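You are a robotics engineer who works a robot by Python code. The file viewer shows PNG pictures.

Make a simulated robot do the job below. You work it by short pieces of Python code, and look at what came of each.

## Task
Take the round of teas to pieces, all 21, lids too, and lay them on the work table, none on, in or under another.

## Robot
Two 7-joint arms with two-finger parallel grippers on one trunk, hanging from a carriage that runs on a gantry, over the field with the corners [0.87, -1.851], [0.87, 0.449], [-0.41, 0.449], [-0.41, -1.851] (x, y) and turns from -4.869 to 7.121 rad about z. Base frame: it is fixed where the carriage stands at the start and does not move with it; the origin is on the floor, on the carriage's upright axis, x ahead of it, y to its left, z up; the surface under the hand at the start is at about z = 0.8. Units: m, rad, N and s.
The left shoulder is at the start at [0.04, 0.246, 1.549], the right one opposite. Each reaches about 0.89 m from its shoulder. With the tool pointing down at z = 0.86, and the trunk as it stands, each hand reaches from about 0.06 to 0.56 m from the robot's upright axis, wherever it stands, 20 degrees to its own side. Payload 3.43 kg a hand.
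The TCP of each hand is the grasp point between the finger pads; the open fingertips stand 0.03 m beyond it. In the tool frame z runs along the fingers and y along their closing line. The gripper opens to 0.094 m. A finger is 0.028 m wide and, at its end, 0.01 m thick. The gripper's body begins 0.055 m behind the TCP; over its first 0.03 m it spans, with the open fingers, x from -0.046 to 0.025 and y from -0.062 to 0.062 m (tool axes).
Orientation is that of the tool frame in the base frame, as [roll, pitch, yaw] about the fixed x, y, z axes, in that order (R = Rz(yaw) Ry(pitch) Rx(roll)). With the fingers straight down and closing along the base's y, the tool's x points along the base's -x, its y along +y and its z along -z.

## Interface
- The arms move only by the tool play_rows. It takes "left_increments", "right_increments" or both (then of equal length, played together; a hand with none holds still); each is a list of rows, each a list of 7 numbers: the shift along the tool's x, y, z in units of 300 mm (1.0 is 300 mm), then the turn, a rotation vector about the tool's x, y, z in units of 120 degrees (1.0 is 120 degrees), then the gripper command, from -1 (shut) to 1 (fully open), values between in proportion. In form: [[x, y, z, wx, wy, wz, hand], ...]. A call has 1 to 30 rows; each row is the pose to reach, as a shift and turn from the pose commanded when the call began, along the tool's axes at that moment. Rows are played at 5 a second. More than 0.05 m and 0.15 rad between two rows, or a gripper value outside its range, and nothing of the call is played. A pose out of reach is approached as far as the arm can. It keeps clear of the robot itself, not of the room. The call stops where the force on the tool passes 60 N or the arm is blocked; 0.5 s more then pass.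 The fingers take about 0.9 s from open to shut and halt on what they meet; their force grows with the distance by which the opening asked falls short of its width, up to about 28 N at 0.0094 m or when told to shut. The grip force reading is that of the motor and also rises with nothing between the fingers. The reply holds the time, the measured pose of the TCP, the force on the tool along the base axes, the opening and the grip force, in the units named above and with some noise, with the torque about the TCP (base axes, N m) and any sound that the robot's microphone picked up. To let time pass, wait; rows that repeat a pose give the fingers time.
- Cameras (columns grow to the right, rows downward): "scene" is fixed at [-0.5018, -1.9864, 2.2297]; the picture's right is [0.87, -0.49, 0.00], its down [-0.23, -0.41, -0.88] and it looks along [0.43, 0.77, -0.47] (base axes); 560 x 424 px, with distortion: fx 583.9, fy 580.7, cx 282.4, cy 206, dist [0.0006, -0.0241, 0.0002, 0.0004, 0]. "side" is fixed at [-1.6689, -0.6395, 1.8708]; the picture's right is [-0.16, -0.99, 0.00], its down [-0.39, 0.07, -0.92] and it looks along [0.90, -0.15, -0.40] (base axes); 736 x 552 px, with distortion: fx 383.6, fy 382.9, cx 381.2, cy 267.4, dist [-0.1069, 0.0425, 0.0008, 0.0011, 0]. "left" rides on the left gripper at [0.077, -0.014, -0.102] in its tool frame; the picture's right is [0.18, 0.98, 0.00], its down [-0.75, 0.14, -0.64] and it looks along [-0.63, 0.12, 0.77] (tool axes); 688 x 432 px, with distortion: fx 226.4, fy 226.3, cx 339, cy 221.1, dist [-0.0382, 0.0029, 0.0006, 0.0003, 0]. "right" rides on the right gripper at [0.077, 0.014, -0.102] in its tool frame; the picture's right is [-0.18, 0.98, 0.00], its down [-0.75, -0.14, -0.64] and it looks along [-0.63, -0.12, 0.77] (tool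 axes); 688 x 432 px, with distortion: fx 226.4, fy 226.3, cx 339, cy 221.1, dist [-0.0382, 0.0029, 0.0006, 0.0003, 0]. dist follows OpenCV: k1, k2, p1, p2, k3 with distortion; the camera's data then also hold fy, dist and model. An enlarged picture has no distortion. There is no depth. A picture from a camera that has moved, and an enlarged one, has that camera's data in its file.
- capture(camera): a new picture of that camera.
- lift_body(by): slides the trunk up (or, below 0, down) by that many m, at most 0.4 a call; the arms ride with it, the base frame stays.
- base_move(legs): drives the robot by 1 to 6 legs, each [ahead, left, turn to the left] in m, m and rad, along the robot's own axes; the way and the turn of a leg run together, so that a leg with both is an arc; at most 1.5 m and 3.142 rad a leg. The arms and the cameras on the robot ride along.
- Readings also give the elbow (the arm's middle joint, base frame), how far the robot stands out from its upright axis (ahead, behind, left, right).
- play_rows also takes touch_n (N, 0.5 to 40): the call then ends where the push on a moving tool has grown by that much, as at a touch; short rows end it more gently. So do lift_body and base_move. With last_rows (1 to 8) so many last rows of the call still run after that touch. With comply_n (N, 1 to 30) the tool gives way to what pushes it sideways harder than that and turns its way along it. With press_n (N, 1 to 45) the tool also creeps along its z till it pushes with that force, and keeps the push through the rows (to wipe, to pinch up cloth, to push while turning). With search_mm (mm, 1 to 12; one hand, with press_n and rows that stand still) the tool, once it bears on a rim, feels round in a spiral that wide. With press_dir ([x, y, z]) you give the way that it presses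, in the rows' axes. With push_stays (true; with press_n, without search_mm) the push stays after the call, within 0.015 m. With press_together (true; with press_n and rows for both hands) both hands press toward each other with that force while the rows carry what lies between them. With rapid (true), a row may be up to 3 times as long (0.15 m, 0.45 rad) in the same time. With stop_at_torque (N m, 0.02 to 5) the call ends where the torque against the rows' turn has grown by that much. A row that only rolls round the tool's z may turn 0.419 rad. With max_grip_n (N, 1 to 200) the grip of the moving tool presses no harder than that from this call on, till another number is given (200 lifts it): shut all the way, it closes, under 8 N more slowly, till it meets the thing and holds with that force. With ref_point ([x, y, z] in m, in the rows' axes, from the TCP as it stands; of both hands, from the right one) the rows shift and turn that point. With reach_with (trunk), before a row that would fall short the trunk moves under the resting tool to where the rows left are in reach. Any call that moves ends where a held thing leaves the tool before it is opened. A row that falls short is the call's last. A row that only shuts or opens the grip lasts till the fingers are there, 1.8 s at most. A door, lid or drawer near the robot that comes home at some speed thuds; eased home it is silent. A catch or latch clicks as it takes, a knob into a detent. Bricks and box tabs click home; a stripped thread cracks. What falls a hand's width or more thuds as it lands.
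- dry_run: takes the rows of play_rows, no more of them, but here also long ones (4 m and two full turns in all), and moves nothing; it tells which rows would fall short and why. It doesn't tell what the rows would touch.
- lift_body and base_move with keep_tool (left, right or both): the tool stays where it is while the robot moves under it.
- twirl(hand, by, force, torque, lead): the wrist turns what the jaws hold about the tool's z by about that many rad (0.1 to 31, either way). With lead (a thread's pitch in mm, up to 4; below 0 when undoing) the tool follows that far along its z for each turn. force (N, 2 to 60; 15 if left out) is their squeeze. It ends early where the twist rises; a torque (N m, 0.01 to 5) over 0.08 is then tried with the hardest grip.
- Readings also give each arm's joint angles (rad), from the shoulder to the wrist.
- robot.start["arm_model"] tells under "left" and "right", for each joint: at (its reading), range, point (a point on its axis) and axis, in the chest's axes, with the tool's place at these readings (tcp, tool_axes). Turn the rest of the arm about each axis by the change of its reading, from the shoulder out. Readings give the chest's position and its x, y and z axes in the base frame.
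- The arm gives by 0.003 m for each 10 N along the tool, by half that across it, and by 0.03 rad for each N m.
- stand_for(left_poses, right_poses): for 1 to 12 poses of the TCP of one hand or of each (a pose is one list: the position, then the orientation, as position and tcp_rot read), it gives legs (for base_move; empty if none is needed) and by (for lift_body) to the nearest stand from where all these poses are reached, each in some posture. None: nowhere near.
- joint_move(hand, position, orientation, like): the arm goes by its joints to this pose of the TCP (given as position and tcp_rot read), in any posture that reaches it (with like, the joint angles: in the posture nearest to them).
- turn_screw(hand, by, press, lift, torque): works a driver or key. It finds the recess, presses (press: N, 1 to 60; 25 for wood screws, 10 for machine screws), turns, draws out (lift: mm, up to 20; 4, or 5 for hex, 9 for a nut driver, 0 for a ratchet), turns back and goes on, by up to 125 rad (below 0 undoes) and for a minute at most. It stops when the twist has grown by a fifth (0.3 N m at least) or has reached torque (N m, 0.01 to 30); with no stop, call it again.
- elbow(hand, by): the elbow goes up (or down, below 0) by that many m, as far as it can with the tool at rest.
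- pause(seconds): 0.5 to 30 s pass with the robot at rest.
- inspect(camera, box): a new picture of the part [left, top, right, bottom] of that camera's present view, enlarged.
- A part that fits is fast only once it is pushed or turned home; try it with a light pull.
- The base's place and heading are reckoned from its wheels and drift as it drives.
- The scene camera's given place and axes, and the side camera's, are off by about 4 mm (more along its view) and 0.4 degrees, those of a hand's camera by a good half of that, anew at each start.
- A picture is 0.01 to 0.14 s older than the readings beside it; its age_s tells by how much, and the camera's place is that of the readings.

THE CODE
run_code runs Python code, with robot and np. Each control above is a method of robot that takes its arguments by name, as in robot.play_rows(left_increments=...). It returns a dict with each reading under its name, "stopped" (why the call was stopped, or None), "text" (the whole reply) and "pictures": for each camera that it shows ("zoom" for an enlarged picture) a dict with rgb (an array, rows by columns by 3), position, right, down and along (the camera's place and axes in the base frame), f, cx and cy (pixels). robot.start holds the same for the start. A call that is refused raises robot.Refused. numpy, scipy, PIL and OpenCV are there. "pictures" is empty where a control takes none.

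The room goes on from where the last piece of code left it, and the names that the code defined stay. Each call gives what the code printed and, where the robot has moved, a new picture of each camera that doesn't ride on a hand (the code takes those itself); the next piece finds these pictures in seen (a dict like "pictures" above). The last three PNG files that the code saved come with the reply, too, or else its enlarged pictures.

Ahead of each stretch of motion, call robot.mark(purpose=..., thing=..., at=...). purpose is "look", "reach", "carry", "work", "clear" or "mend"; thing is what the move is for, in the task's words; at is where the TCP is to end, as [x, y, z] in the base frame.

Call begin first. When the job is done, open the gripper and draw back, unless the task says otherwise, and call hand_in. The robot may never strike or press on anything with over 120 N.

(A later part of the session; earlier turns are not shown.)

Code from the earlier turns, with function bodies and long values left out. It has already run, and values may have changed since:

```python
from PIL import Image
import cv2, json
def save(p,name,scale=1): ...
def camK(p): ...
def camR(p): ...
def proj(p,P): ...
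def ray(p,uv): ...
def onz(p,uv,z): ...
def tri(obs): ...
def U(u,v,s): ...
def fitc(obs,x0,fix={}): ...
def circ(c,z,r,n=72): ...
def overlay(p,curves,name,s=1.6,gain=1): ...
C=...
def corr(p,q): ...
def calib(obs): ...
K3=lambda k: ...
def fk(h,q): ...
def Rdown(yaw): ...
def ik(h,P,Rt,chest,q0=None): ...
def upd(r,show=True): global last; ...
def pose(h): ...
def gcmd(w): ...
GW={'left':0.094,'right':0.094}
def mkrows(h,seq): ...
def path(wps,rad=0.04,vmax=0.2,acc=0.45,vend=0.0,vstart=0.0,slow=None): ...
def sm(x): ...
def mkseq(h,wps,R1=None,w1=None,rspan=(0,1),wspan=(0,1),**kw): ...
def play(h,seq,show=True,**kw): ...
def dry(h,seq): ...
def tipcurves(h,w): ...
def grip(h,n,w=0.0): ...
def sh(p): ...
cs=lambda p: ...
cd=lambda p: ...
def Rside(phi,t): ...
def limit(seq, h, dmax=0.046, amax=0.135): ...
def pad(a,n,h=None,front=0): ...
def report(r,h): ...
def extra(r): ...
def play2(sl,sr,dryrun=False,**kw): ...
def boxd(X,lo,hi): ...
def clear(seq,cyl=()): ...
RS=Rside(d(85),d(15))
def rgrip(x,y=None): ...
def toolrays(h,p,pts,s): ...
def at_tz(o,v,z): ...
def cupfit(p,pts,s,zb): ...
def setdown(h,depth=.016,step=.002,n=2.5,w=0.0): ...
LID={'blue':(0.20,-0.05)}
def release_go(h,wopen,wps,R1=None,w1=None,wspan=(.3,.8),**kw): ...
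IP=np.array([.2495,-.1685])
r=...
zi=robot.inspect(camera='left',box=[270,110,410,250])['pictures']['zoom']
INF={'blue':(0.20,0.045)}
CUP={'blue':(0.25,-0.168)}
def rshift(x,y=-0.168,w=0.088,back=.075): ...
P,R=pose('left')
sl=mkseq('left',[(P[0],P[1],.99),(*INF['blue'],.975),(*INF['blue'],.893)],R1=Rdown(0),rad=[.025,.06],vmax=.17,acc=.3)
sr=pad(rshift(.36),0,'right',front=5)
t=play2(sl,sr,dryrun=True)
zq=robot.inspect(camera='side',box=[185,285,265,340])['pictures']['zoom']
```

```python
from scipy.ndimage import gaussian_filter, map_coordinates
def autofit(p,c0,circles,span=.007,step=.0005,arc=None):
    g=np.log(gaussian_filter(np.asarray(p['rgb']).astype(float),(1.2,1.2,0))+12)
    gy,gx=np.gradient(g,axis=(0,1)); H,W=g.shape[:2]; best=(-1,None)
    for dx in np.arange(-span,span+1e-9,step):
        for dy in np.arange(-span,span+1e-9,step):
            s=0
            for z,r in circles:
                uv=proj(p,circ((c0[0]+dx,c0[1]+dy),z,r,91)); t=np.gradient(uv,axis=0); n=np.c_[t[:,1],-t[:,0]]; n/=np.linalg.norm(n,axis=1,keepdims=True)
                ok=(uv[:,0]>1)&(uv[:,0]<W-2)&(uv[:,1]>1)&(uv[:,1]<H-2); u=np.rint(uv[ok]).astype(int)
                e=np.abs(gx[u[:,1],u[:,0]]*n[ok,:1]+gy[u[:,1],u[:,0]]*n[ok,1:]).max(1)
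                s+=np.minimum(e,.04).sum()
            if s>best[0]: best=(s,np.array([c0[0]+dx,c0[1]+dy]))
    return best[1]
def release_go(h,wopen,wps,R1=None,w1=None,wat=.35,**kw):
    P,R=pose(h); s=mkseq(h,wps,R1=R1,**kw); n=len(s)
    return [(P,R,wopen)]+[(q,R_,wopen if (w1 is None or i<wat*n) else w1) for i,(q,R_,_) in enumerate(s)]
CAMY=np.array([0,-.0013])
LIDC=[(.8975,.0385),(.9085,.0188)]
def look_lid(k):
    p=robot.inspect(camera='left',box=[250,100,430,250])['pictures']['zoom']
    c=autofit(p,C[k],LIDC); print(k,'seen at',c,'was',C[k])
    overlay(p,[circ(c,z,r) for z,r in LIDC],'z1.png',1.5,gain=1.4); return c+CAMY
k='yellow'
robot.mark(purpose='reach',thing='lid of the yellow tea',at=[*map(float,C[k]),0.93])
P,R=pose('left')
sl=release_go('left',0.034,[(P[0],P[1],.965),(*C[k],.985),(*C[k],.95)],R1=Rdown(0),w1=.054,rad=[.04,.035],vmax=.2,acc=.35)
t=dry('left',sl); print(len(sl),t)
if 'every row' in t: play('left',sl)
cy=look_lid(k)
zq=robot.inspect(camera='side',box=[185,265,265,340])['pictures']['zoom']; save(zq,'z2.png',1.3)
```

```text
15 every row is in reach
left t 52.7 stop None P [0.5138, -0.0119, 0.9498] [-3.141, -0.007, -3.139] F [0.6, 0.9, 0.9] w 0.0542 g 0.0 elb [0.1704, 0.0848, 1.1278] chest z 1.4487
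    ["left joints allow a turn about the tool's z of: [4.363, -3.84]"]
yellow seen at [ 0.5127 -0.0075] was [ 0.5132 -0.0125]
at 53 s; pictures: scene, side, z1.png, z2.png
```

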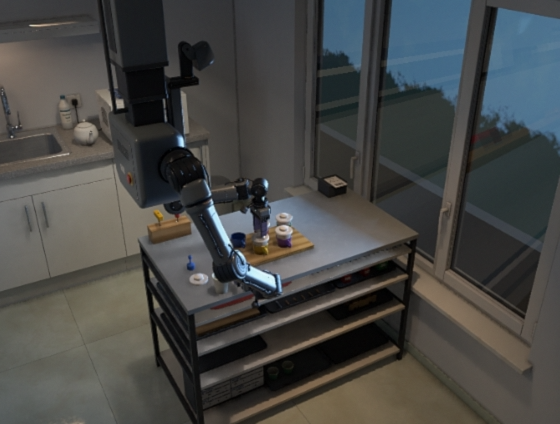

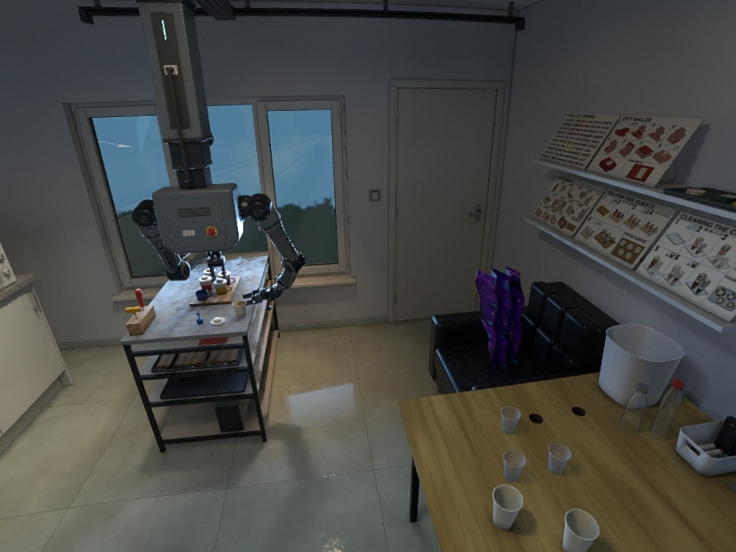

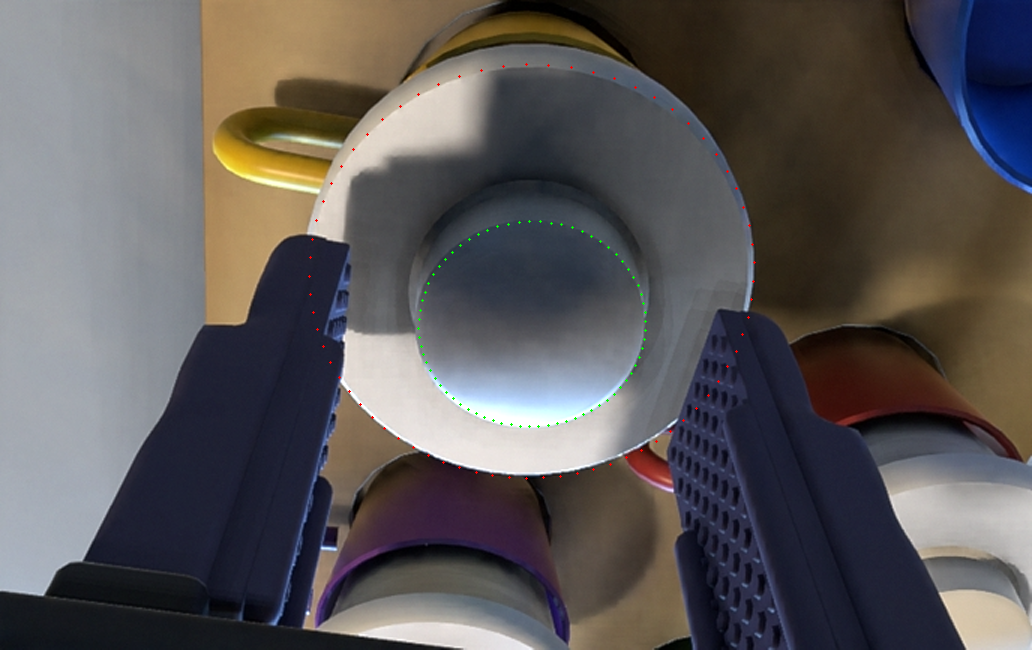

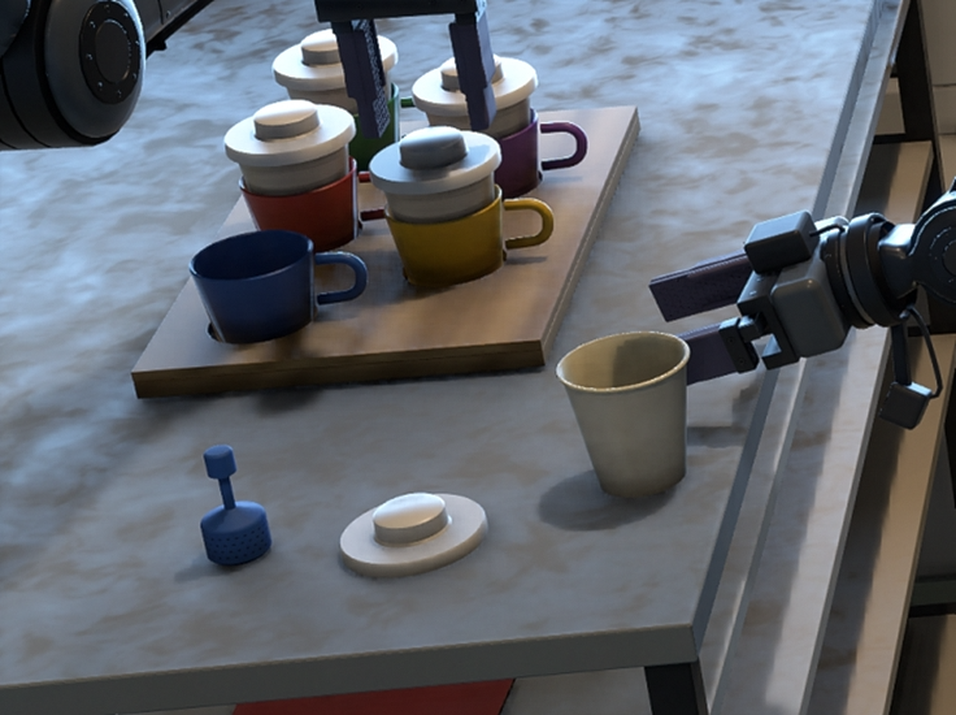

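```python
def take_knob(c):
    sl=mkseq('left',[(*c,.942),(*c,.9305)],R1=Rdown(0),rad=.005,vmax=.025)
    r=play('left',sl,touch_n=3); r=grip('left',16); return 0.035<r['left_gripper_width']<0.040
def carry_cup(k,via=(),ztop=1.0):
    Pr,Rr=pose('right'); A=Pr+.012*Rr[:,2]; CUP[k]=(float(A[0]),float(A[1]))
    robot.mark(purpose='carry',thing=f'lidded cup of the {k} tea',at=[*CUP[k],0.911])
    P,R=pose('left')
    sl=mkseq('left',[(P[0],P[1],ztop+.008),*via,(A[0],A[1],.995),(A[0],A[1],.916)],R1=Rdown(0),rad=[.028]+[.06]*len(via)+[.045],vmax=.18,acc=.3)
    t=dry('left',sl); print(len(sl),t)
    if 'every row' not in t: return False
    r=play('left',sl)
    if r['stopped']: return False
    # last mm by touch, correcting the small xy error on the way
    P,R=pose('left'); e=A[:2]-P[:2]
    sl=[(np.array([*(P[:2]+e*min(1,(i+1)/2)),P[2]-.002*(i+1)]),Rdown(0),0.0) for i in range(6)]
    r=play('left',sl,touch_n=2.5); return True
C[k]=cy
if take_knob(cy): ok=carry_cup(k)
def look_cup():
    zc=robot.inspect(camera='right',box=[200,100,490,290])['pictures']['zoom']; save(zc,'z3.png',1.2)
    zb=robot.inspect(camera='left',box=[180,40,500,280])['pictures']['zoom']; save(zb,'z2.png',1.2); return zc
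zc=look_cup()
```

```text
left t 54.2 stop None P [0.5121, -0.0076, 0.9296] [-3.141, 0.004, -3.137] F [0.3, 0.1, 0.0] w 0.0542 g 0.1 elb [0.1699, 0.0918, 1.1227] chest z 1.4487
    ["left joints allow a turn about the tool's z of: [4.538, -4.014]"]
left t 56.1 stop None P [0.5122, -0.0076, 0.9296] [3.14, 0.004, -3.137] F [0.5, -0.7, 0.5] w 0.0374 g 16.3 elb [0.1699, 0.0918, 1.1227] chest z 1.4487
    ["left joints allow a turn about the tool's z of: [4.538, -4.014]"]
14 every row is in reach
left t 59.3 stop None P [0.3582, -0.1682, 0.9165] [-3.14, -0.003, 3.137] F [-0.8, -0.7, 0.3] w 0.0374 g 16.8 elb [0.1007, 0.082, 1.1129] chest z 1.4488
    ["left joints allow a turn about the tool's z of: [1.745, -3.316]"]
left t 60.8 stop stopped in row 5 (left hand): the force on the tool changed by as much as was asked; the commanded pose now lies on the row's line, as far along as the tool got P [0.3594, -0.1708, 0.9122] [-3.14, -0.001, 3.137] F [0.7, 0.0, 0.9] w 0.0374 g 16.9 elb [0.1045, 0.0848, 1.1108] chest z 1.4487
    ["left joints allow a turn about the tool's z of: [2.269, -3.316]", "stopped in row 5 (left hand): the force on the tool changed by as much as was asked; the commanded pose now lies on the row's line, as far along as the tool got"]
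at 61 s; pictures: scene, side, z3.png, z2.png
```

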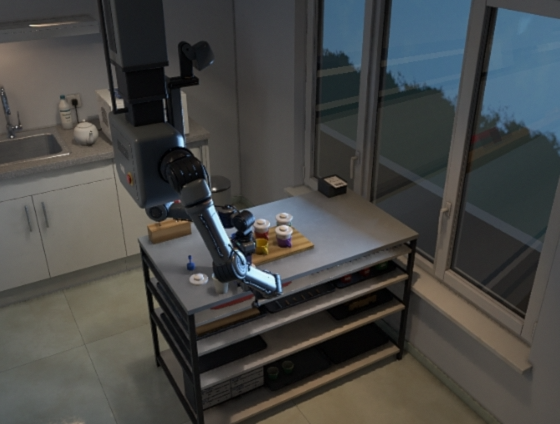

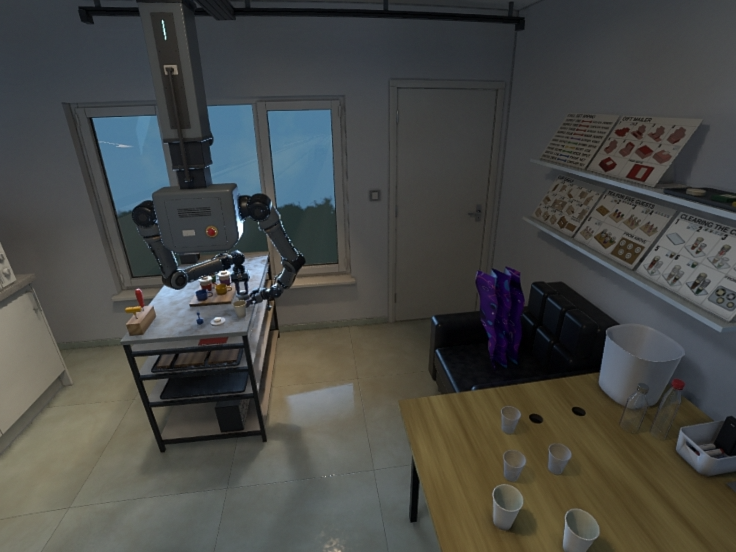

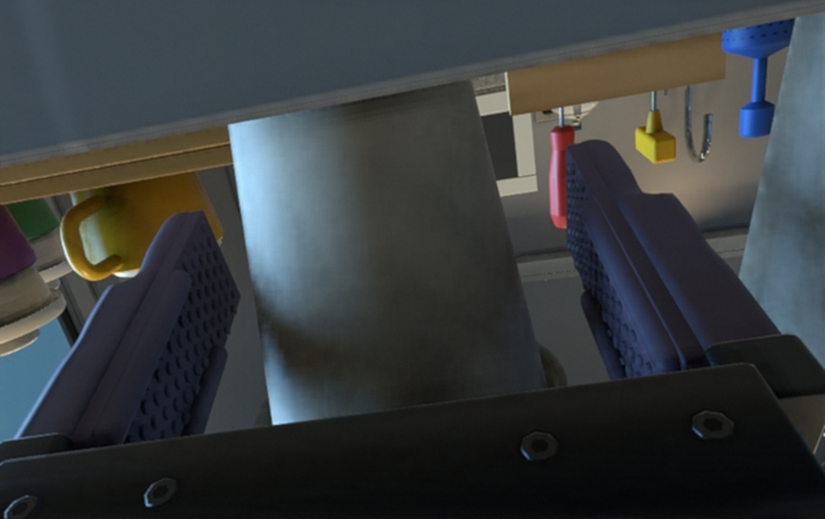

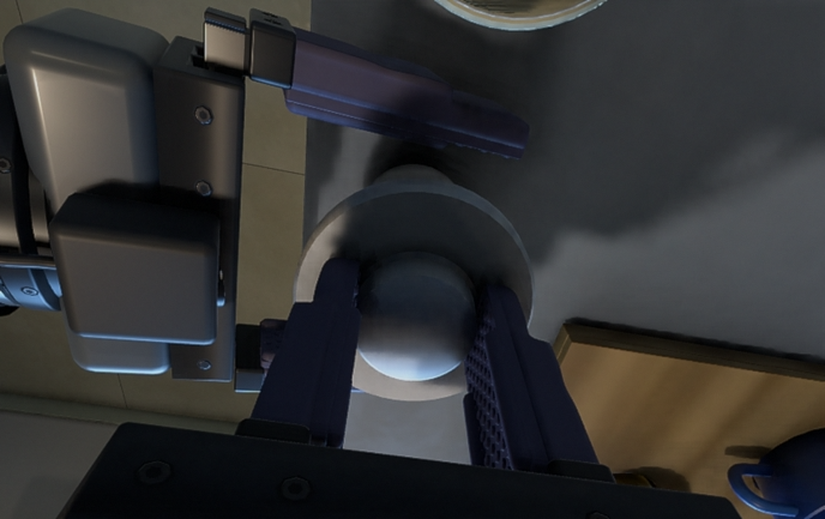

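```python
def cup_offset(p):
    # axis of the cup from its outline, by edge search; returns offset along the right tool's y from the fingers' middle
    g=np.log(gaussian_filter(np.asarray(p['rgb']).astype(float),(1,1,0))+12); gx=np.abs(np.gradient(g,axis=1)).max(2)
    Pl,_=pose('left'); Pr,Rr=pose('right'); best=(-1,)
    for dy in np.arange(-.009,.005,.00025):
      for dr in np.arange(-.002,.0021,.0005):
        c=Pl+dy*Rr[:,1]; pts=[]
        for z in np.linspace(.808,.85,22):
            uv=proj(p,circ(c,z,.0243+dr+.1313*(z-.8),73)); t=proj(p,[[c[0],c[1],z],[c[0],c[1],z+.01]]); t=t[1]-t[0]; n=np.array([t[1],-t[0]]); a=uv@n
            pts+= [uv[a.argmin()],uv[a.argmax()]]
        pts=np.array(pts); s=np.minimum(map_coordinates(gx,[pts[:,1],pts[:,0]],order=1),.06).sum()
        if s>best[0]: best=(s,dy,dr,pts,c)
    off=Rr[:,1]@(best[4]-Pr)+.0026
    im=np.asarray(p['rgb']).copy()
    for u,v in best[3]: cv2.circle(im,(int(round(u)),int(round(v))),1,(255,0,0),-1)
    Image.fromarray(im).save('z3.png'); print('cup offset',round(off,4),'dr',round(best[2],4)); return off
def pop_lid(k,off):
    P,R=pose('left')
    robot.mark(purpose='work',thing=f'lid of the {k} tea: hold the cup and pull the lid off',at=[float(P[0]),float(P[1]),0.92])
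    Pr,Rr=pose('right'); o=np.clip(off,-.004,.004) if abs(off)>.001 else 0.
    Q=Pr+o*Rr[:,1]
    r=play('right',[(Q,Rr,0.054)]*(5 if o else 1),max_grip_n=10)
    if r['right_gripper_width']>.061: r=upd(robot.pause(seconds=.6),False)
    report(r,'right'); report(r,'left')
    P,R=pose('left')
    r=play('left',[(P+[0,0,dz],R,0.0) for dz in (.0015,.0035,.0055,.007)]); report(r,'right')
    return 'pop' in r['text']
off=cup_offset(zc)
if abs(off)<.004: print(pop_lid(k,off))
zq=robot.inspect(camera='side',box=[215,280,260,318])['pictures']['zoom']; save(zq,'z1.png',1.2)
```

```text
cup offset 0.0004 dr -0.0005
right t 63.5 stop None P [0.3582, -0.1803, 0.8442] [-3.141, 1.31, -1.662] F [-1.3, 0.1, -0.2] w 0.0614 g 6.4 elb [0.1483, -0.4941, 1.1427] chest z 1.4488
    ["right joints allow a turn about the tool's z of: [3.665, -4.189]"]
right t 64.1 P [0.358, -0.1806, 0.8443] [-3.135, 1.312, -1.658] F [0.0, 1.4, 0.0] T [0.01, 0.01, 0.0] w 0.0592 g 7.3 elb [0.149, -0.4895, 1.1433]
left t 64.1 P [0.3592, -0.1699, 0.9105] [-3.138, -0.003, 3.135] F [-0.8, -1.6, 0.4] T [-0.01, 0.01, -0.04] w 0.0374 g 16.6 elb [0.1069, 0.0838, 1.1131]
left t 65.3 stop None P [0.3584, -0.1702, 0.9176] [-3.14, -0.003, 3.137] F [-0.3, 0.0, -0.7] w 0.0374 g 16.0 elb [0.1038, 0.0817, 1.1126] chest z 1.4488
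    ["left joints allow a turn about the tool's z of: [1.745, -3.316]", 'heard: pop']
right t 65.3 P [0.3581, -0.1809, 0.8439] [-3.133, 1.312, -1.653] F [0.0, -0.4, 0.4] T [0.01, -0.01, -0.02] w 0.0571 g 7.6 elb [0.1503, -0.4909, 1.1424]
True
at 65 s; pictures: scene, side, z3.png, z1.png
```

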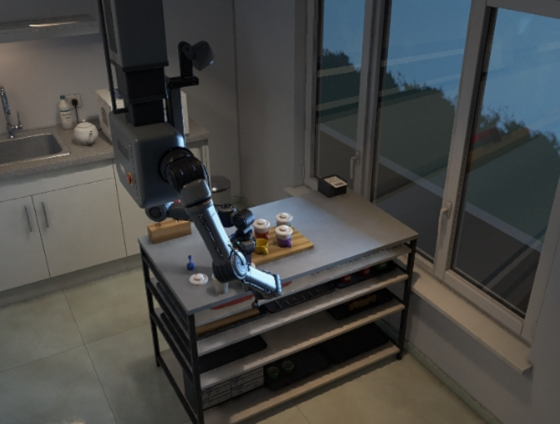

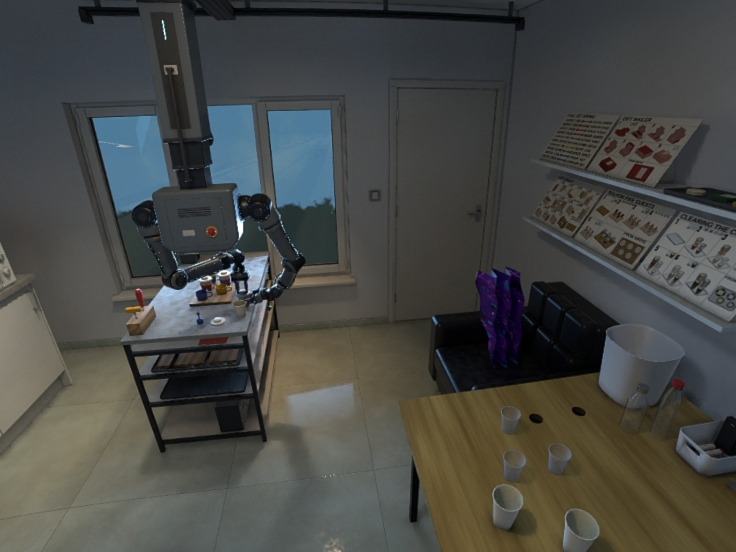

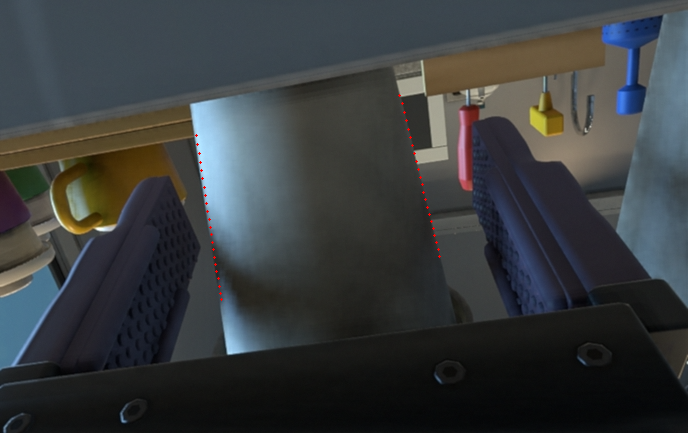

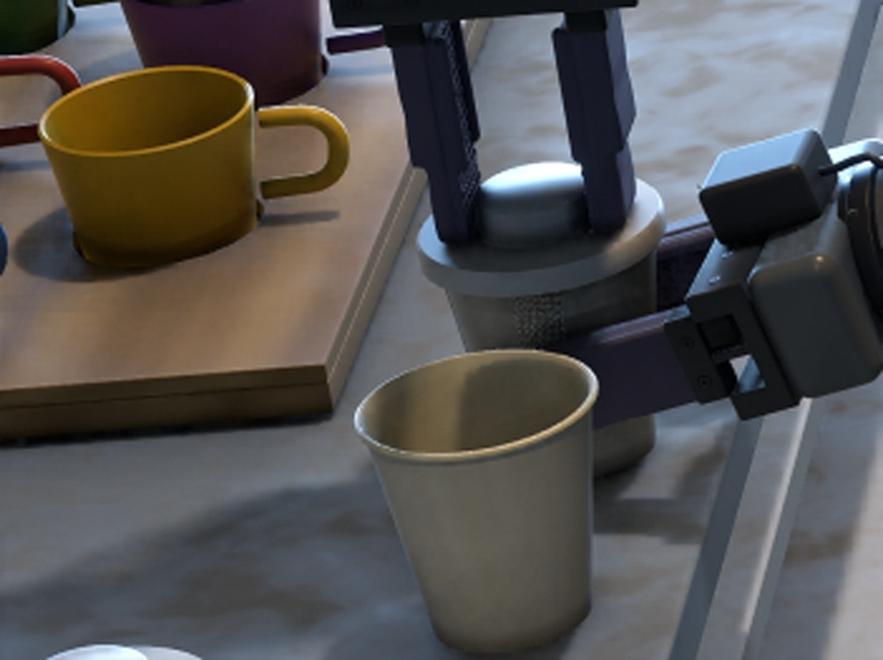

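```python
def lay_lid(k,xy,via=(),zc=.958):
    LID[k]=xy
    robot.mark(purpose='carry',thing=f'lid of the {k} tea',at=[*xy,0.84])
    P,R=pose('left'); Pr,Rr=pose('right')
    sl=mkseq('left',[(P[0],P[1],zc),*via,(*xy,zc-.008),(*xy,0.845)],R1=Rdown(0),rad=[.025]+[.05]*len(via)+[.05],vmax=.18,acc=.35)
    sr=[(Pr,Rr,0.061),(Pr,Rr,0.067),(Pr,Rr,0.076)]
    t=play2(sl,sr,dryrun=True); print(len(sl),t)
    if 'short' in t: return False
    r=play2(sl,sr)
    if r['stopped']: return False
    setdown('left',depth=.012); return True
INFC=[(.875,.0358)]
def to_infuser(k,c,via=(),zc=.94):
    robot.mark(purpose='reach',thing=f'infuser of the {k} tea',at=[*map(float,c),0.888])
    P,R=pose('left')
    sl=release_go('left',0.052,[(P[0],P[1],zc-.005),*via,(*c,zc),(*c,.913)],R1=Rdown(0),w1=.0235,wat=.3,rad=[.045]+[.05]*len(via)+[.025],vmax=.18,acc=.35)
    t=dry('left',sl); print(len(sl),t)
    if 'every row' not in t: return None
    play('left',sl)
    return look_inf(c)
def look_inf(c):
    p=robot.inspect(camera='left',box=[270,110,410,250])['pictures']['zoom']
    cc=autofit(p,c,[(.875,.0368)],span=.006); ck=autofit(p,cc,[(.869,.0068)],span=.007)
    print('cup',cc,'knob',ck)
    overlay(p,[circ(cc,.875,.0368),circ(ck,.869,.0068)],'z1.png',1.4,gain=1.8); return cc+CAMY,ck+CAMY
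cc0=pose('left')[0][:2].copy()
if lay_lid(k,(0.315,-0.05)): res=to_infuser(k,cc0)
zq=robot.inspect(camera='side',box=[185,275,265,340])['pictures']['zoom']; save(zq,'z2.png',1.2)
```

```text
11 every row is in reach
left t 68.0 P [0.3154, -0.0495, 0.8436] [3.139, 0.002, -3.136] F [0.1, -0.6, 0.0] T [0.03, 0.0, 0.02] w 0.0374 g 16.7 elb [0.0403, 0.1657, 1.1115]
right t 68.0 P [0.3581, -0.1807, 0.8438] [-3.131, 1.312, -1.653] F [0.0, -0.2, -0.6] T [-0.02, 0.01, 0.02] w 0.0758 g 0.2 elb [0.1503, -0.4909, 1.1424]
    chest [0.0305, -0.1225, 1.4488]
left t 69.5 stop stopped in row 5 (left hand): the force on the tool changed by as much as was asked; the commanded pose now lies on the row's line, as far along as the tool got P [0.3148, -0.0503, 0.8388] [3.139, 0.002, -3.138] F [-0.5, 0.2, -0.1] w 0.0374 g 16.6 elb [0.0376, 0.1668, 1.1112] chest z 1.4487
    ["left joints allow a turn about the tool's z of: [6.109, -2.967]", "stopped in row 5 (left hand): the force on the tool changed by as much as was asked; the commanded pose now lies on the row's line, as far along as the tool got"]
11 every row is in reach
left t 72.4 stop None P [0.3592, -0.1706, 0.914] [3.139, 0.001, -3.138] F [-0.4, -0.7, 0.0] w 0.0234 g 0.3 elb [0.1063, 0.0853, 1.1133] chest z 1.4488
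    ["left joints allow a turn about the tool's z of: [2.094, -3.316]"]
cup [ 0.3579 -0.1712] knob [ 0.3574 -0.1717]
at 72 s; pictures: scene, side, z1.png, z2.png
```

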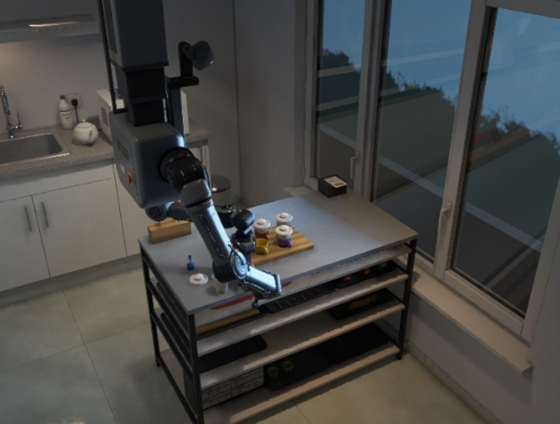

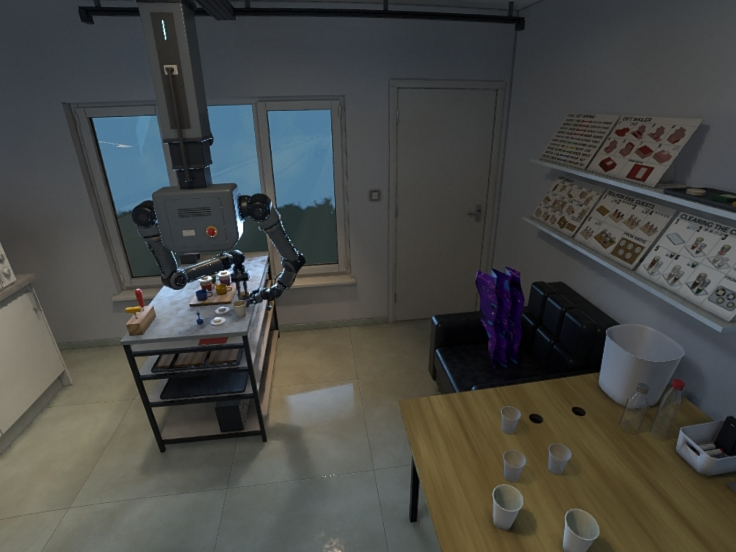

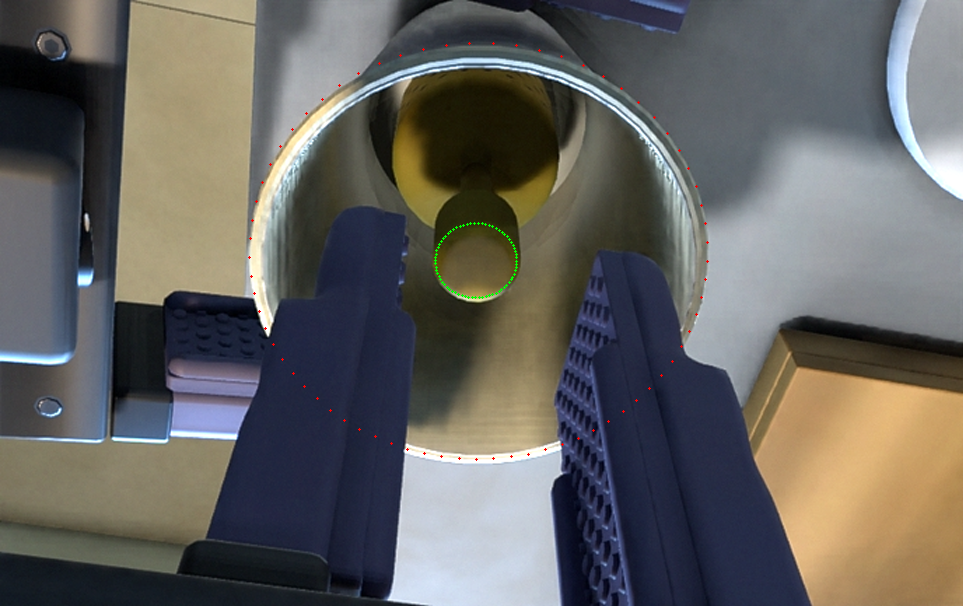

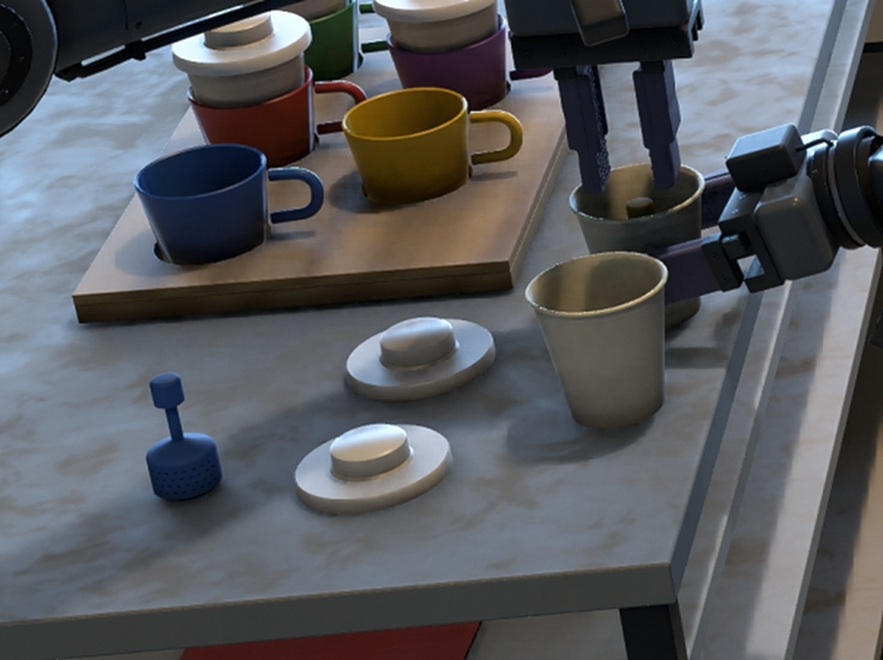

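```python
def take_inf(c):
    sl=[(q,R_,0.0235) for q,R_,_ in mkseq('left',[(*c,.905),(*c,.888)],R1=Rdown(0),rad=.005,vmax=.025)]
    r=play('left',sl,touch_n=3)
    if r['stopped']: return False
    r=grip('left',8); return 0.012<r['left_gripper_width']<0.016
print(take_inf(res[1]+[.0005,0]))
P,R=pose('left')
print(dry('right',rshift(.468)))
print(dry('left',mkseq('left',[(P[0],P[1],.99),(.45,0,1.0),(.573,.093,1.0),(.47,-.168,1.0),(.47,-.168,.96)],R1=Rdown(0),vmax=.2)))
```

```text
left t 74.1 stop None P [0.3586, -0.1721, 0.8869] [-3.136, -0.006, 3.137] F [0.5, -0.3, -0.2] w 0.0235 g 0.1 elb [0.11, 0.087, 1.1131] chest z 1.4488
    ["left joints allow a turn about the tool's z of: [6.283, -2.618]"]
left t 75.4 stop None P [0.3586, -0.1721, 0.8869] [-3.136, -0.006, 3.137] F [0.5, 0.1, -0.3] w 0.0142 g 7.2 elb [0.11, 0.087, 1.1131] chest z 1.4488
    ["left joints allow a turn about the tool's z of: [6.283, -2.618]"]
True
every row is in reach
left hand would fall short: row 19, 20, 21 (row 19: the arm would meet the robot's body; short by 0.017 m and 0.0 rad; another posture of the arm reaches the last pose; with reach_with the robot looks for a place from which the rows are in reach)
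at 75 s; pictures: scene, side
```

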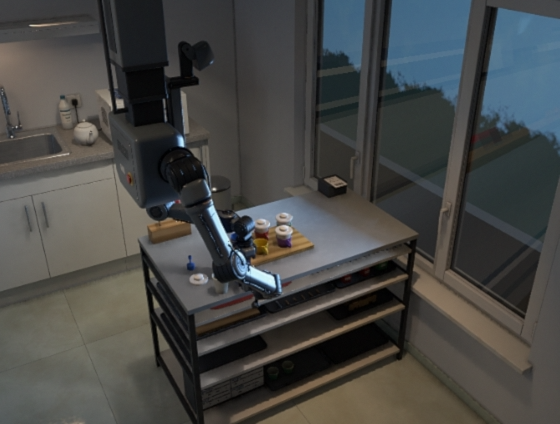

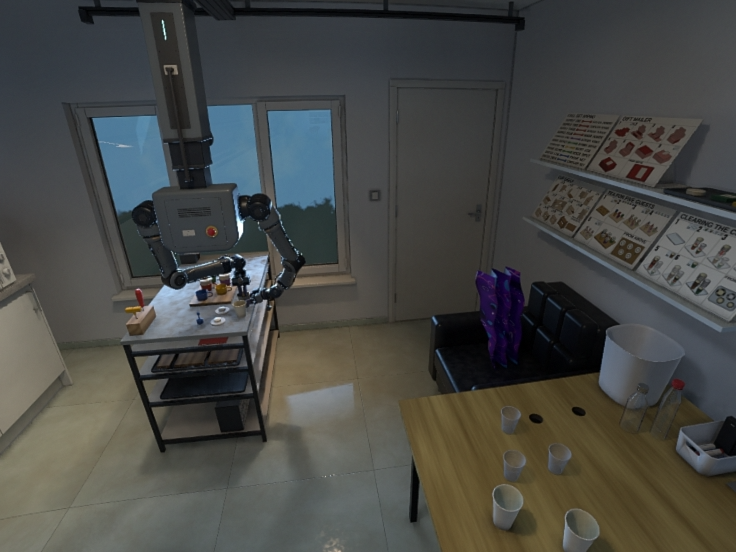

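```python
def lay_inf(k,xy,sr,via=(),front=5):
    INF[k]=xy
    robot.mark(purpose='carry',thing=f'infuser of the {k} tea',at=[*xy,0.885])
    P,R=pose('left')
    sl=mkseq('left',[(P[0],P[1],.99),*via,(*xy,.98),(*xy,.890)],R1=Rdown(0),rad=[.025]+[.05]*len(via)+[.06],vmax=.18,acc=.3)
    sr=pad(sr,0,'right',front=front)
    t=play2(sl,sr,dryrun=True); print(len(sl),len(sr),t)
    if 'short' in t: return False
    r=play2(sl,sr)
    if r['stopped']: return False
    setdown('left',depth=.012,n=2); return True
Pr,Rr=pose('right'); bdir=np.array([RS[0,2],RS[1,2],0]); bdir/=np.linalg.norm(bdir)
sr=[(q,R_,.088) for q,R_,_ in mkseq('right',[Pr-.075*bdir],R1=RS,vmax=.1,acc=.3)]
if lay_inf(k,(0.315,0.045),sr):
    robot.mark(purpose='clear',thing='infuser of the yellow tea',at=[0.33,0.04,0.975])
    P,R=pose('left')
    sl=release_go('left',0.034,[(P[0],P[1],.95),(P[0]+.015,P[1]-.005,.975)],R1=Rdown(0),w1=.054,wat=.4,rad=.02,vmax=.18,acc=.4)
    play('left',sl)
zq=robot.inspect(camera='side',box=[185,275,275,340])['pictures']['zoom']; save(zq,'z2.png',1.2)
```

```text
15 11 every row is in reach
left t 78.8 P [0.3125, 0.0439, 0.8906] [-3.142, -0.001, -3.139] F [0.1, 0.7, 0.2] T [0.02, -0.02, 0.03] w 0.0142 g 7.0 elb [-0.0257, 0.15, 1.1247]
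right t 78.8 P [0.3518, -0.2559, 0.8427] [-3.131, 1.312, -1.653] F [0.2, 1.0, -0.5] T [0.01, 0.03, 0.0] w 0.088 g 0.0 elb [0.1497, -0.5271, 1.158]
    chest [0.0307, -0.1242, 1.4474]
left t 80.4 stop stopped in row 6 (left hand): the force on the tool changed by as much as was asked; the commanded pose now lies on the row's line, as far along as the tool got P [0.3131, 0.0442, 0.8821] [-3.142, -0.001, -3.139] F [1.1, -0.6, -0.4] w 0.0142 g 6.7 elb [-0.0236, 0.1528, 1.1237] chest z 1.4473
    ["left joints allow a turn about the tool's z of: [4.538, -4.014]", "stopped in row 6 (left hand): the force on the tool changed by as much as was asked; the commanded pose now lies on the row's line, as far along as the tool got"]
left t 82.8 stop None P [0.3289, 0.0393, 0.9749] [3.139, 0.007, -3.14] F [-0.3, -0.1, 0.0] w 0.0543 g 0.2 elb [-0.0236, 0.115, 1.1189] chest z 1.4474
    ["left joints allow a turn about the tool's z of: [0.349, -3.142]"]
at 83 s; pictures: scene, side, z2.png
```

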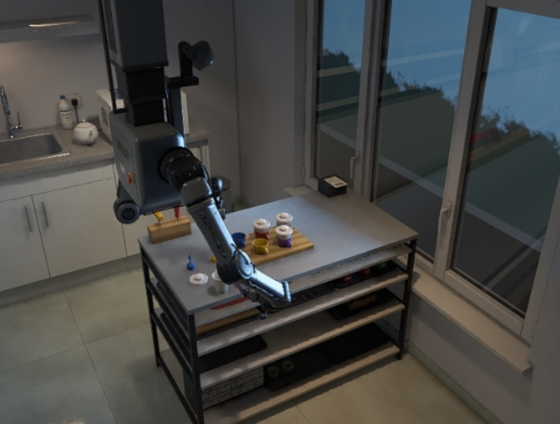

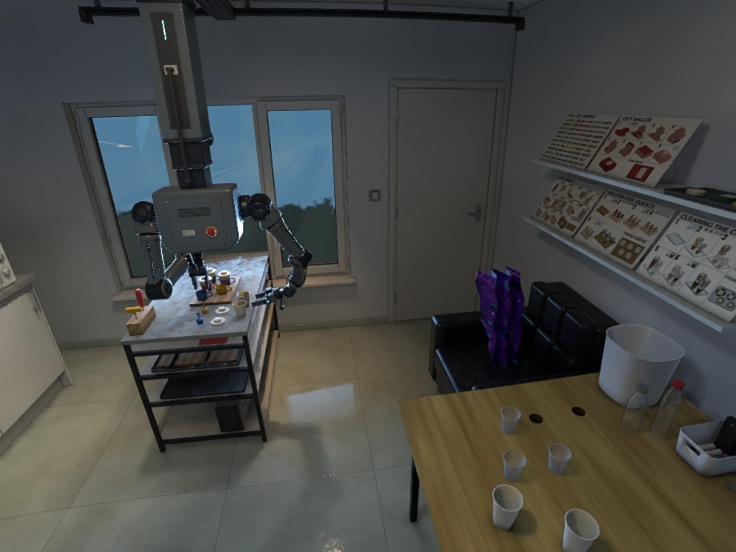

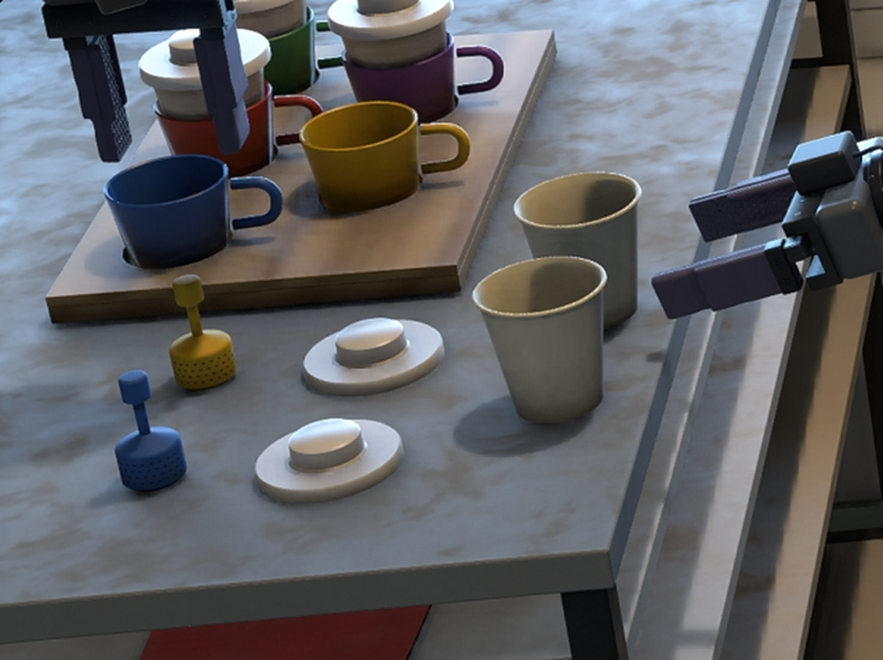

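```python
k='purple'
robot.mark(purpose='reach',thing='lid of the purple tea',at=[*map(float,C[k]),0.93])
r=upd(robot.base_move(legs=[[0.295,-0.025,0]])); extra(r); print(r['robot x, y, heading'])
p=robot.inspect(camera='left',box=[180,80,460,280])['pictures']['zoom']
c=autofit(p,C[k],LIDC,span=.014,step=.001); print(c,C[k])
overlay(p,[circ(c,z,r) for z,r in LIDC],'z1.png',1.5,gain=1.4)
for x in (.475,.58,.685):
    print(x,dry('left',mkseq('left',[(.633,-.01,1.0),(x,-.168,.995),(x,-.168,.91)],R1=Rdown(0),vmax=.2)),'|',dry('right',mkseq('right',[rgrip(x,-.168)-.06*bdir,rgrip(x,-.168)],R1=RS,vmax=.15)))
```

```text
t 85.2 stopped None chest [0.329, -0.149, 1.4479]
  left [0.6281, 0.0139, 0.9749] [3.139, 0.007, -3.138] F [-0.6, 0.2, 0.2] w 0.0543 g 0.0 elb [0.2775, 0.0918, 1.1208]
  right [0.6508, -0.2795, 0.842] [-3.13, 1.312, -1.652] F [0.3, 0.1, -0.2] w 0.088 g 0.1 elb [0.4495, -0.5518, 1.1594]
[0.3303, -0.1474, 0.006]
[ 0.6332 -0.0095] [ 0.6332 -0.0125]
0.475 every row is in reach | every row is in reach
0.58 every row is in reach | every row is in reach
0.685 every row is in reach | every row is in reach
at 85 s; pictures: scene, side, z1.png
```

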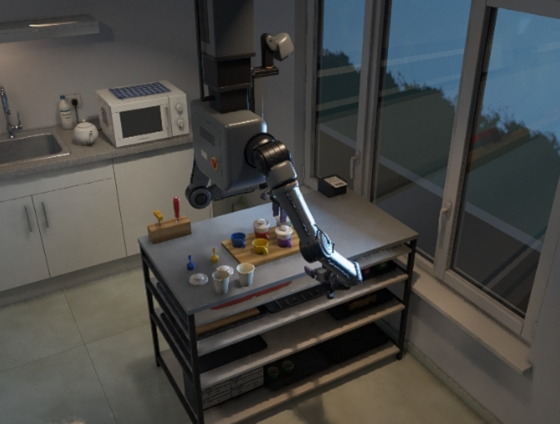

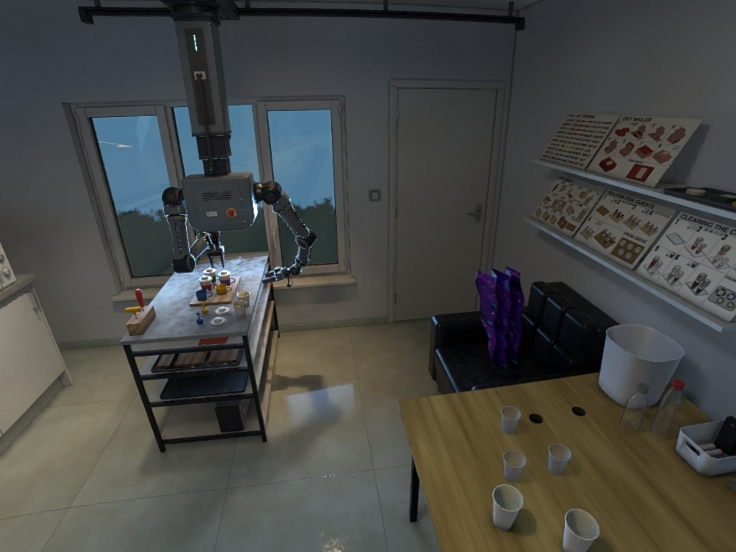

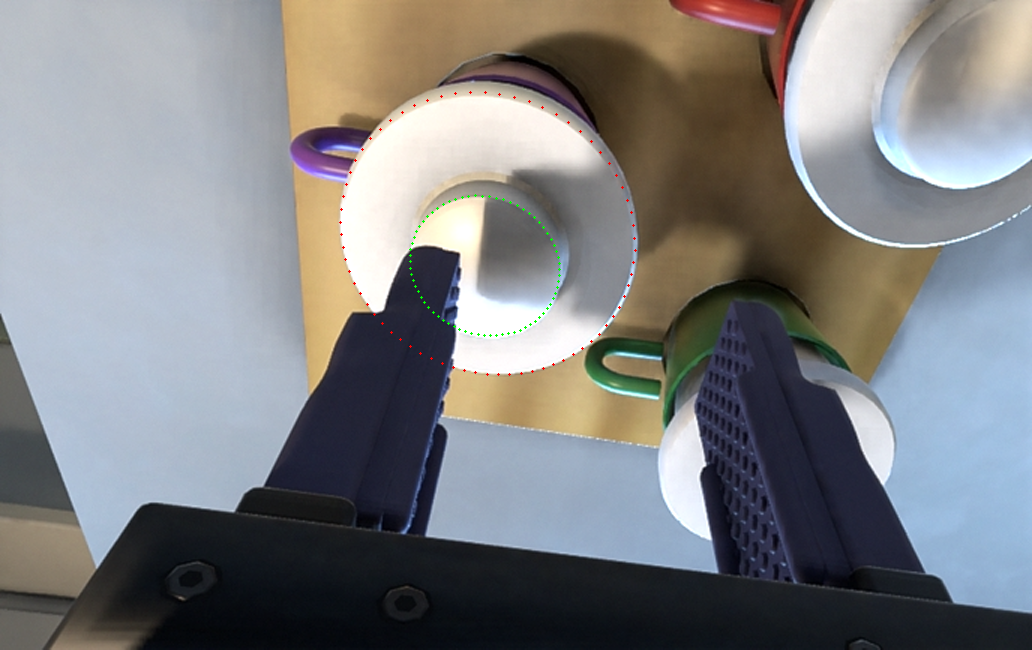

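```python
C[k]=c+CAMY
G=rgrip(.685,-.167)
sl=mkseq('left',[(*C[k],.965),(*C[k],.941)],R1=Rdown(0),rad=.02,vmax=.08,acc=.2)
sr=mkseq('right',[G-.05*bdir,G],R1=RS,rad=.04,vmax=.12,acc=.3)
play2(sl,sr)
def take_knob(c):
    sl=mkseq('left',[(*c,.936),(*c,.9305)],R1=Rdown(0),rad=.003,vmax=.025)
    r=play('left',sl,touch_n=3); r=grip('left',16); return 0.035<r['left_gripper_width']<0.040
if take_knob(C[k]): ok=carry_cup(k)
zc=look_cup(); off=cup_offset(zc)
```

```text
left t 87.1 P [0.6306, -0.0106, 0.941] [-3.137, 0.002, -3.139] F [0.0, -0.7, 0.1] T [0.01, -0.03, 0.02] w 0.0543 g 0.0 elb [0.294, 0.0992, 1.1166]
right t 87.1 P [0.6828, -0.1789, 0.8437] [-3.13, 1.312, -1.65] F [0.0, 0.2, 0.9] T [0.0, 0.0, 0.02] w 0.088 g 0.3 elb [0.4725, -0.4929, 1.1399]
    chest [0.3293, -0.1489, 1.4479]
left t 88.2 stop None P [0.6345, -0.0109, 0.93] [3.141, -0.005, 3.136] F [-0.3, -0.2, 0.8] w 0.0543 g 0.0 elb [0.295, 0.1039, 1.1159] chest z 1.4479
    ["left joints allow a turn about the tool's z of: [2.269, -3.316]"]
left t 90.5 stop None P [0.6351, -0.0106, 0.9295] [3.137, -0.005, 3.137] F [-0.6, -0.5, 0.4] w 0.0375 g 16.9 elb [0.293, 0.1057, 1.1144] chest z 1.4479
    ["left joints allow a turn about the tool's z of: [2.269, -3.316]"]
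13 every row is in reach
left t 93.5 stop None P [0.6837, -0.1684, 0.9175] [-3.141, 0.003, 3.141] F [1.6, -0.4, -0.8] w 0.0373 g 16.3 elb [0.4077, 0.0608, 1.1119] chest z 1.4479
    ["left joints allow a turn about the tool's z of: [2.269, -3.491]"]
left t 95.0 stop stopped in row 5 (left hand): the force on the tool changed by as much as was asked; the commanded pose now lies on the row's line, as far along as the tool got P [0.6813, -0.168, 0.9108] [-3.141, 0.003, 3.141] F [0.4, -0.2, 0.6] w 0.0373 g 16.8 elb [0.4062, 0.0659, 1.1111] chest z 1.4479
    ["left joints allow a turn about the tool's z of: [4.887, -3.491]", "stopped in row 5 (left hand): the force on the tool changed by as much as was asked; the commanded pose now lies on the row's line, as far along as the tool got"]
cup offset 0.0013 dr -0.0005
at 95 s; pictures: scene, side, z2.png, z3.png
```

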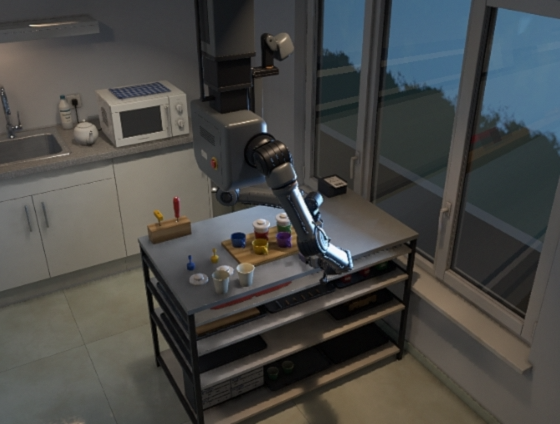

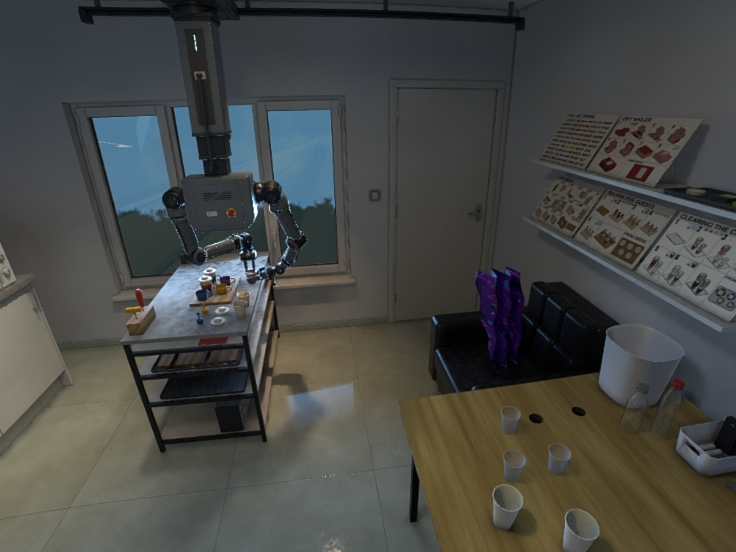

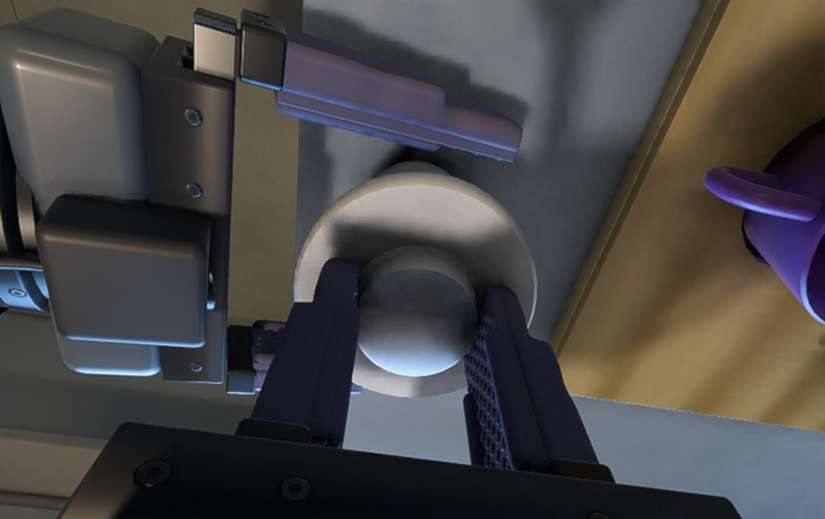

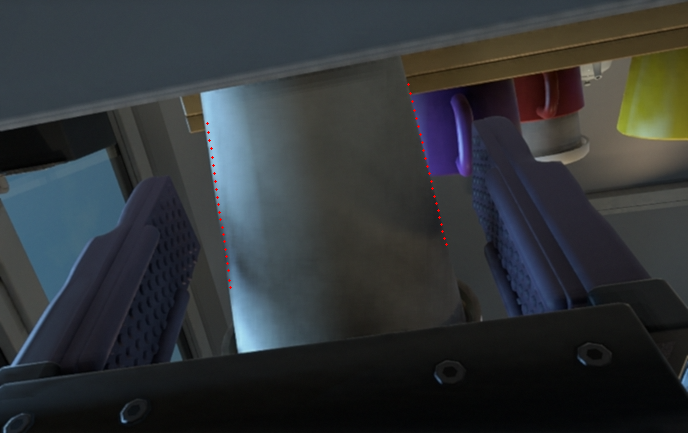

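```python
def pop_lid(k,off):
    P,R=pose('left')
    robot.mark(purpose='work',thing=f'lid of the {k} tea: hold the cup and pull the lid off',at=[float(P[0]),float(P[1]),0.92])
    Pr,Rr=pose('right'); o=np.clip(off,-.004,.004) if abs(off)>.0016 else 0.
    Q=Pr+o*Rr[:,1]
    r=play('right',[(Q,Rr,0.054)]*(9 if o else 1),max_grip_n=10)
    if r['right_gripper_width']>.0605: r=upd(robot.pause(seconds=.5),False); report(r,'right')
    P,R=pose('left')
    r=play('left',[(P+[0,0,dz],R,0.0) for dz in (.0015,.0035,.0055,.007)]); report(r,'right')
    return 'pop' in r['text']
res=None
if pop_lid(k,off):
    cc0=pose('left')[0][:2].copy()
    if lay_lid(k,(0.81,-0.035)): res=to_infuser(k,cc0)
zq=robot.inspect(camera='scene',box=[230,195,345,285])['pictures']['zoom']; save(zq,'z2.png',1.5)
```

```text
right t 98.3 stop None P [0.6812, -0.1796, 0.8441] [-3.125, 1.314, -1.639] F [-3.4, 0.3, 1.0] w 0.0596 g 6.2 elb [0.4726, -0.4934, 1.1415] chest z 1.4479
    ["right joints allow a turn about the tool's z of: [3.84, -4.363]"]
left t 99.6 stop None P [0.6807, -0.1698, 0.9195] [3.141, 0.003, -3.142] F [0.1, 0.3, -0.1] w 0.0373 g 16.6 elb [0.4032, 0.0639, 1.1134] chest z 1.4479
    ["left joints allow a turn about the tool's z of: [2.269, -3.316]", 'heard: pop']
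right t 99.6 P [0.683, -0.179, 0.844] [-3.114, 1.312, -1.632] F [-0.6, -0.5, 1.8] T [0.01, 0.04, -0.05] w 0.0571 g 7.4 elb [0.4726, -0.4937, 1.1444]
12 every row is in reach
left t 102.3 P [0.8098, -0.0329, 0.8433] [3.139, -0.003, -3.141] F [-0.5, 0.2, -0.2] T [-0.02, 0.02, 0.02] w 0.0373 g 16.7 elb [0.4827, 0.0779, 1.1281]
right t 102.3 P [0.683, -0.1789, 0.8439] [-3.114, 1.314, -1.631] F [-0.1, 0.4, 0.5] T [-0.01, 0.0, 0.02] w 0.0756 g 0.1 elb [0.4726, -0.4937, 1.1444]
    chest [0.3293, -0.149, 1.4479]
left t 103.7 stop stopped in row 4 (left hand): the force on the tool changed by as much as was asked; the commanded pose now lies on the row's line, as far along as the tool got P [0.8105, -0.033, 0.8387] [3.139, -0.001, -3.141] F [1.0, 0.2, 0.2] w 0.0373 g 16.8 elb [0.484, 0.0826, 1.1276] chest z 1.4478
    ["left joints allow a turn about the tool's z of: [5.76, -1.571]", "stopped in row 4 (left hand): the force on the tool changed by as much as was asked; the commanded pose now lies on the row's line, as far along as the tool got"]
13 every row is in reach
left t 107.2 stop None P [0.6818, -0.1695, 0.9138] [-3.136, -0.003, 3.141] F [1.3, -0.1, 0.4] w 0.0234 g 0.0 elb [0.4063, 0.0619, 1.1093] chest z 1.4479
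    ["left joints allow a turn about the tool's z of: [2.618, -3.491]"]
cup [ 0.6832 -0.1668] knob [ 0.6827 -0.1673]
at 107 s; pictures: scene, side, z1.png, z2.png
```

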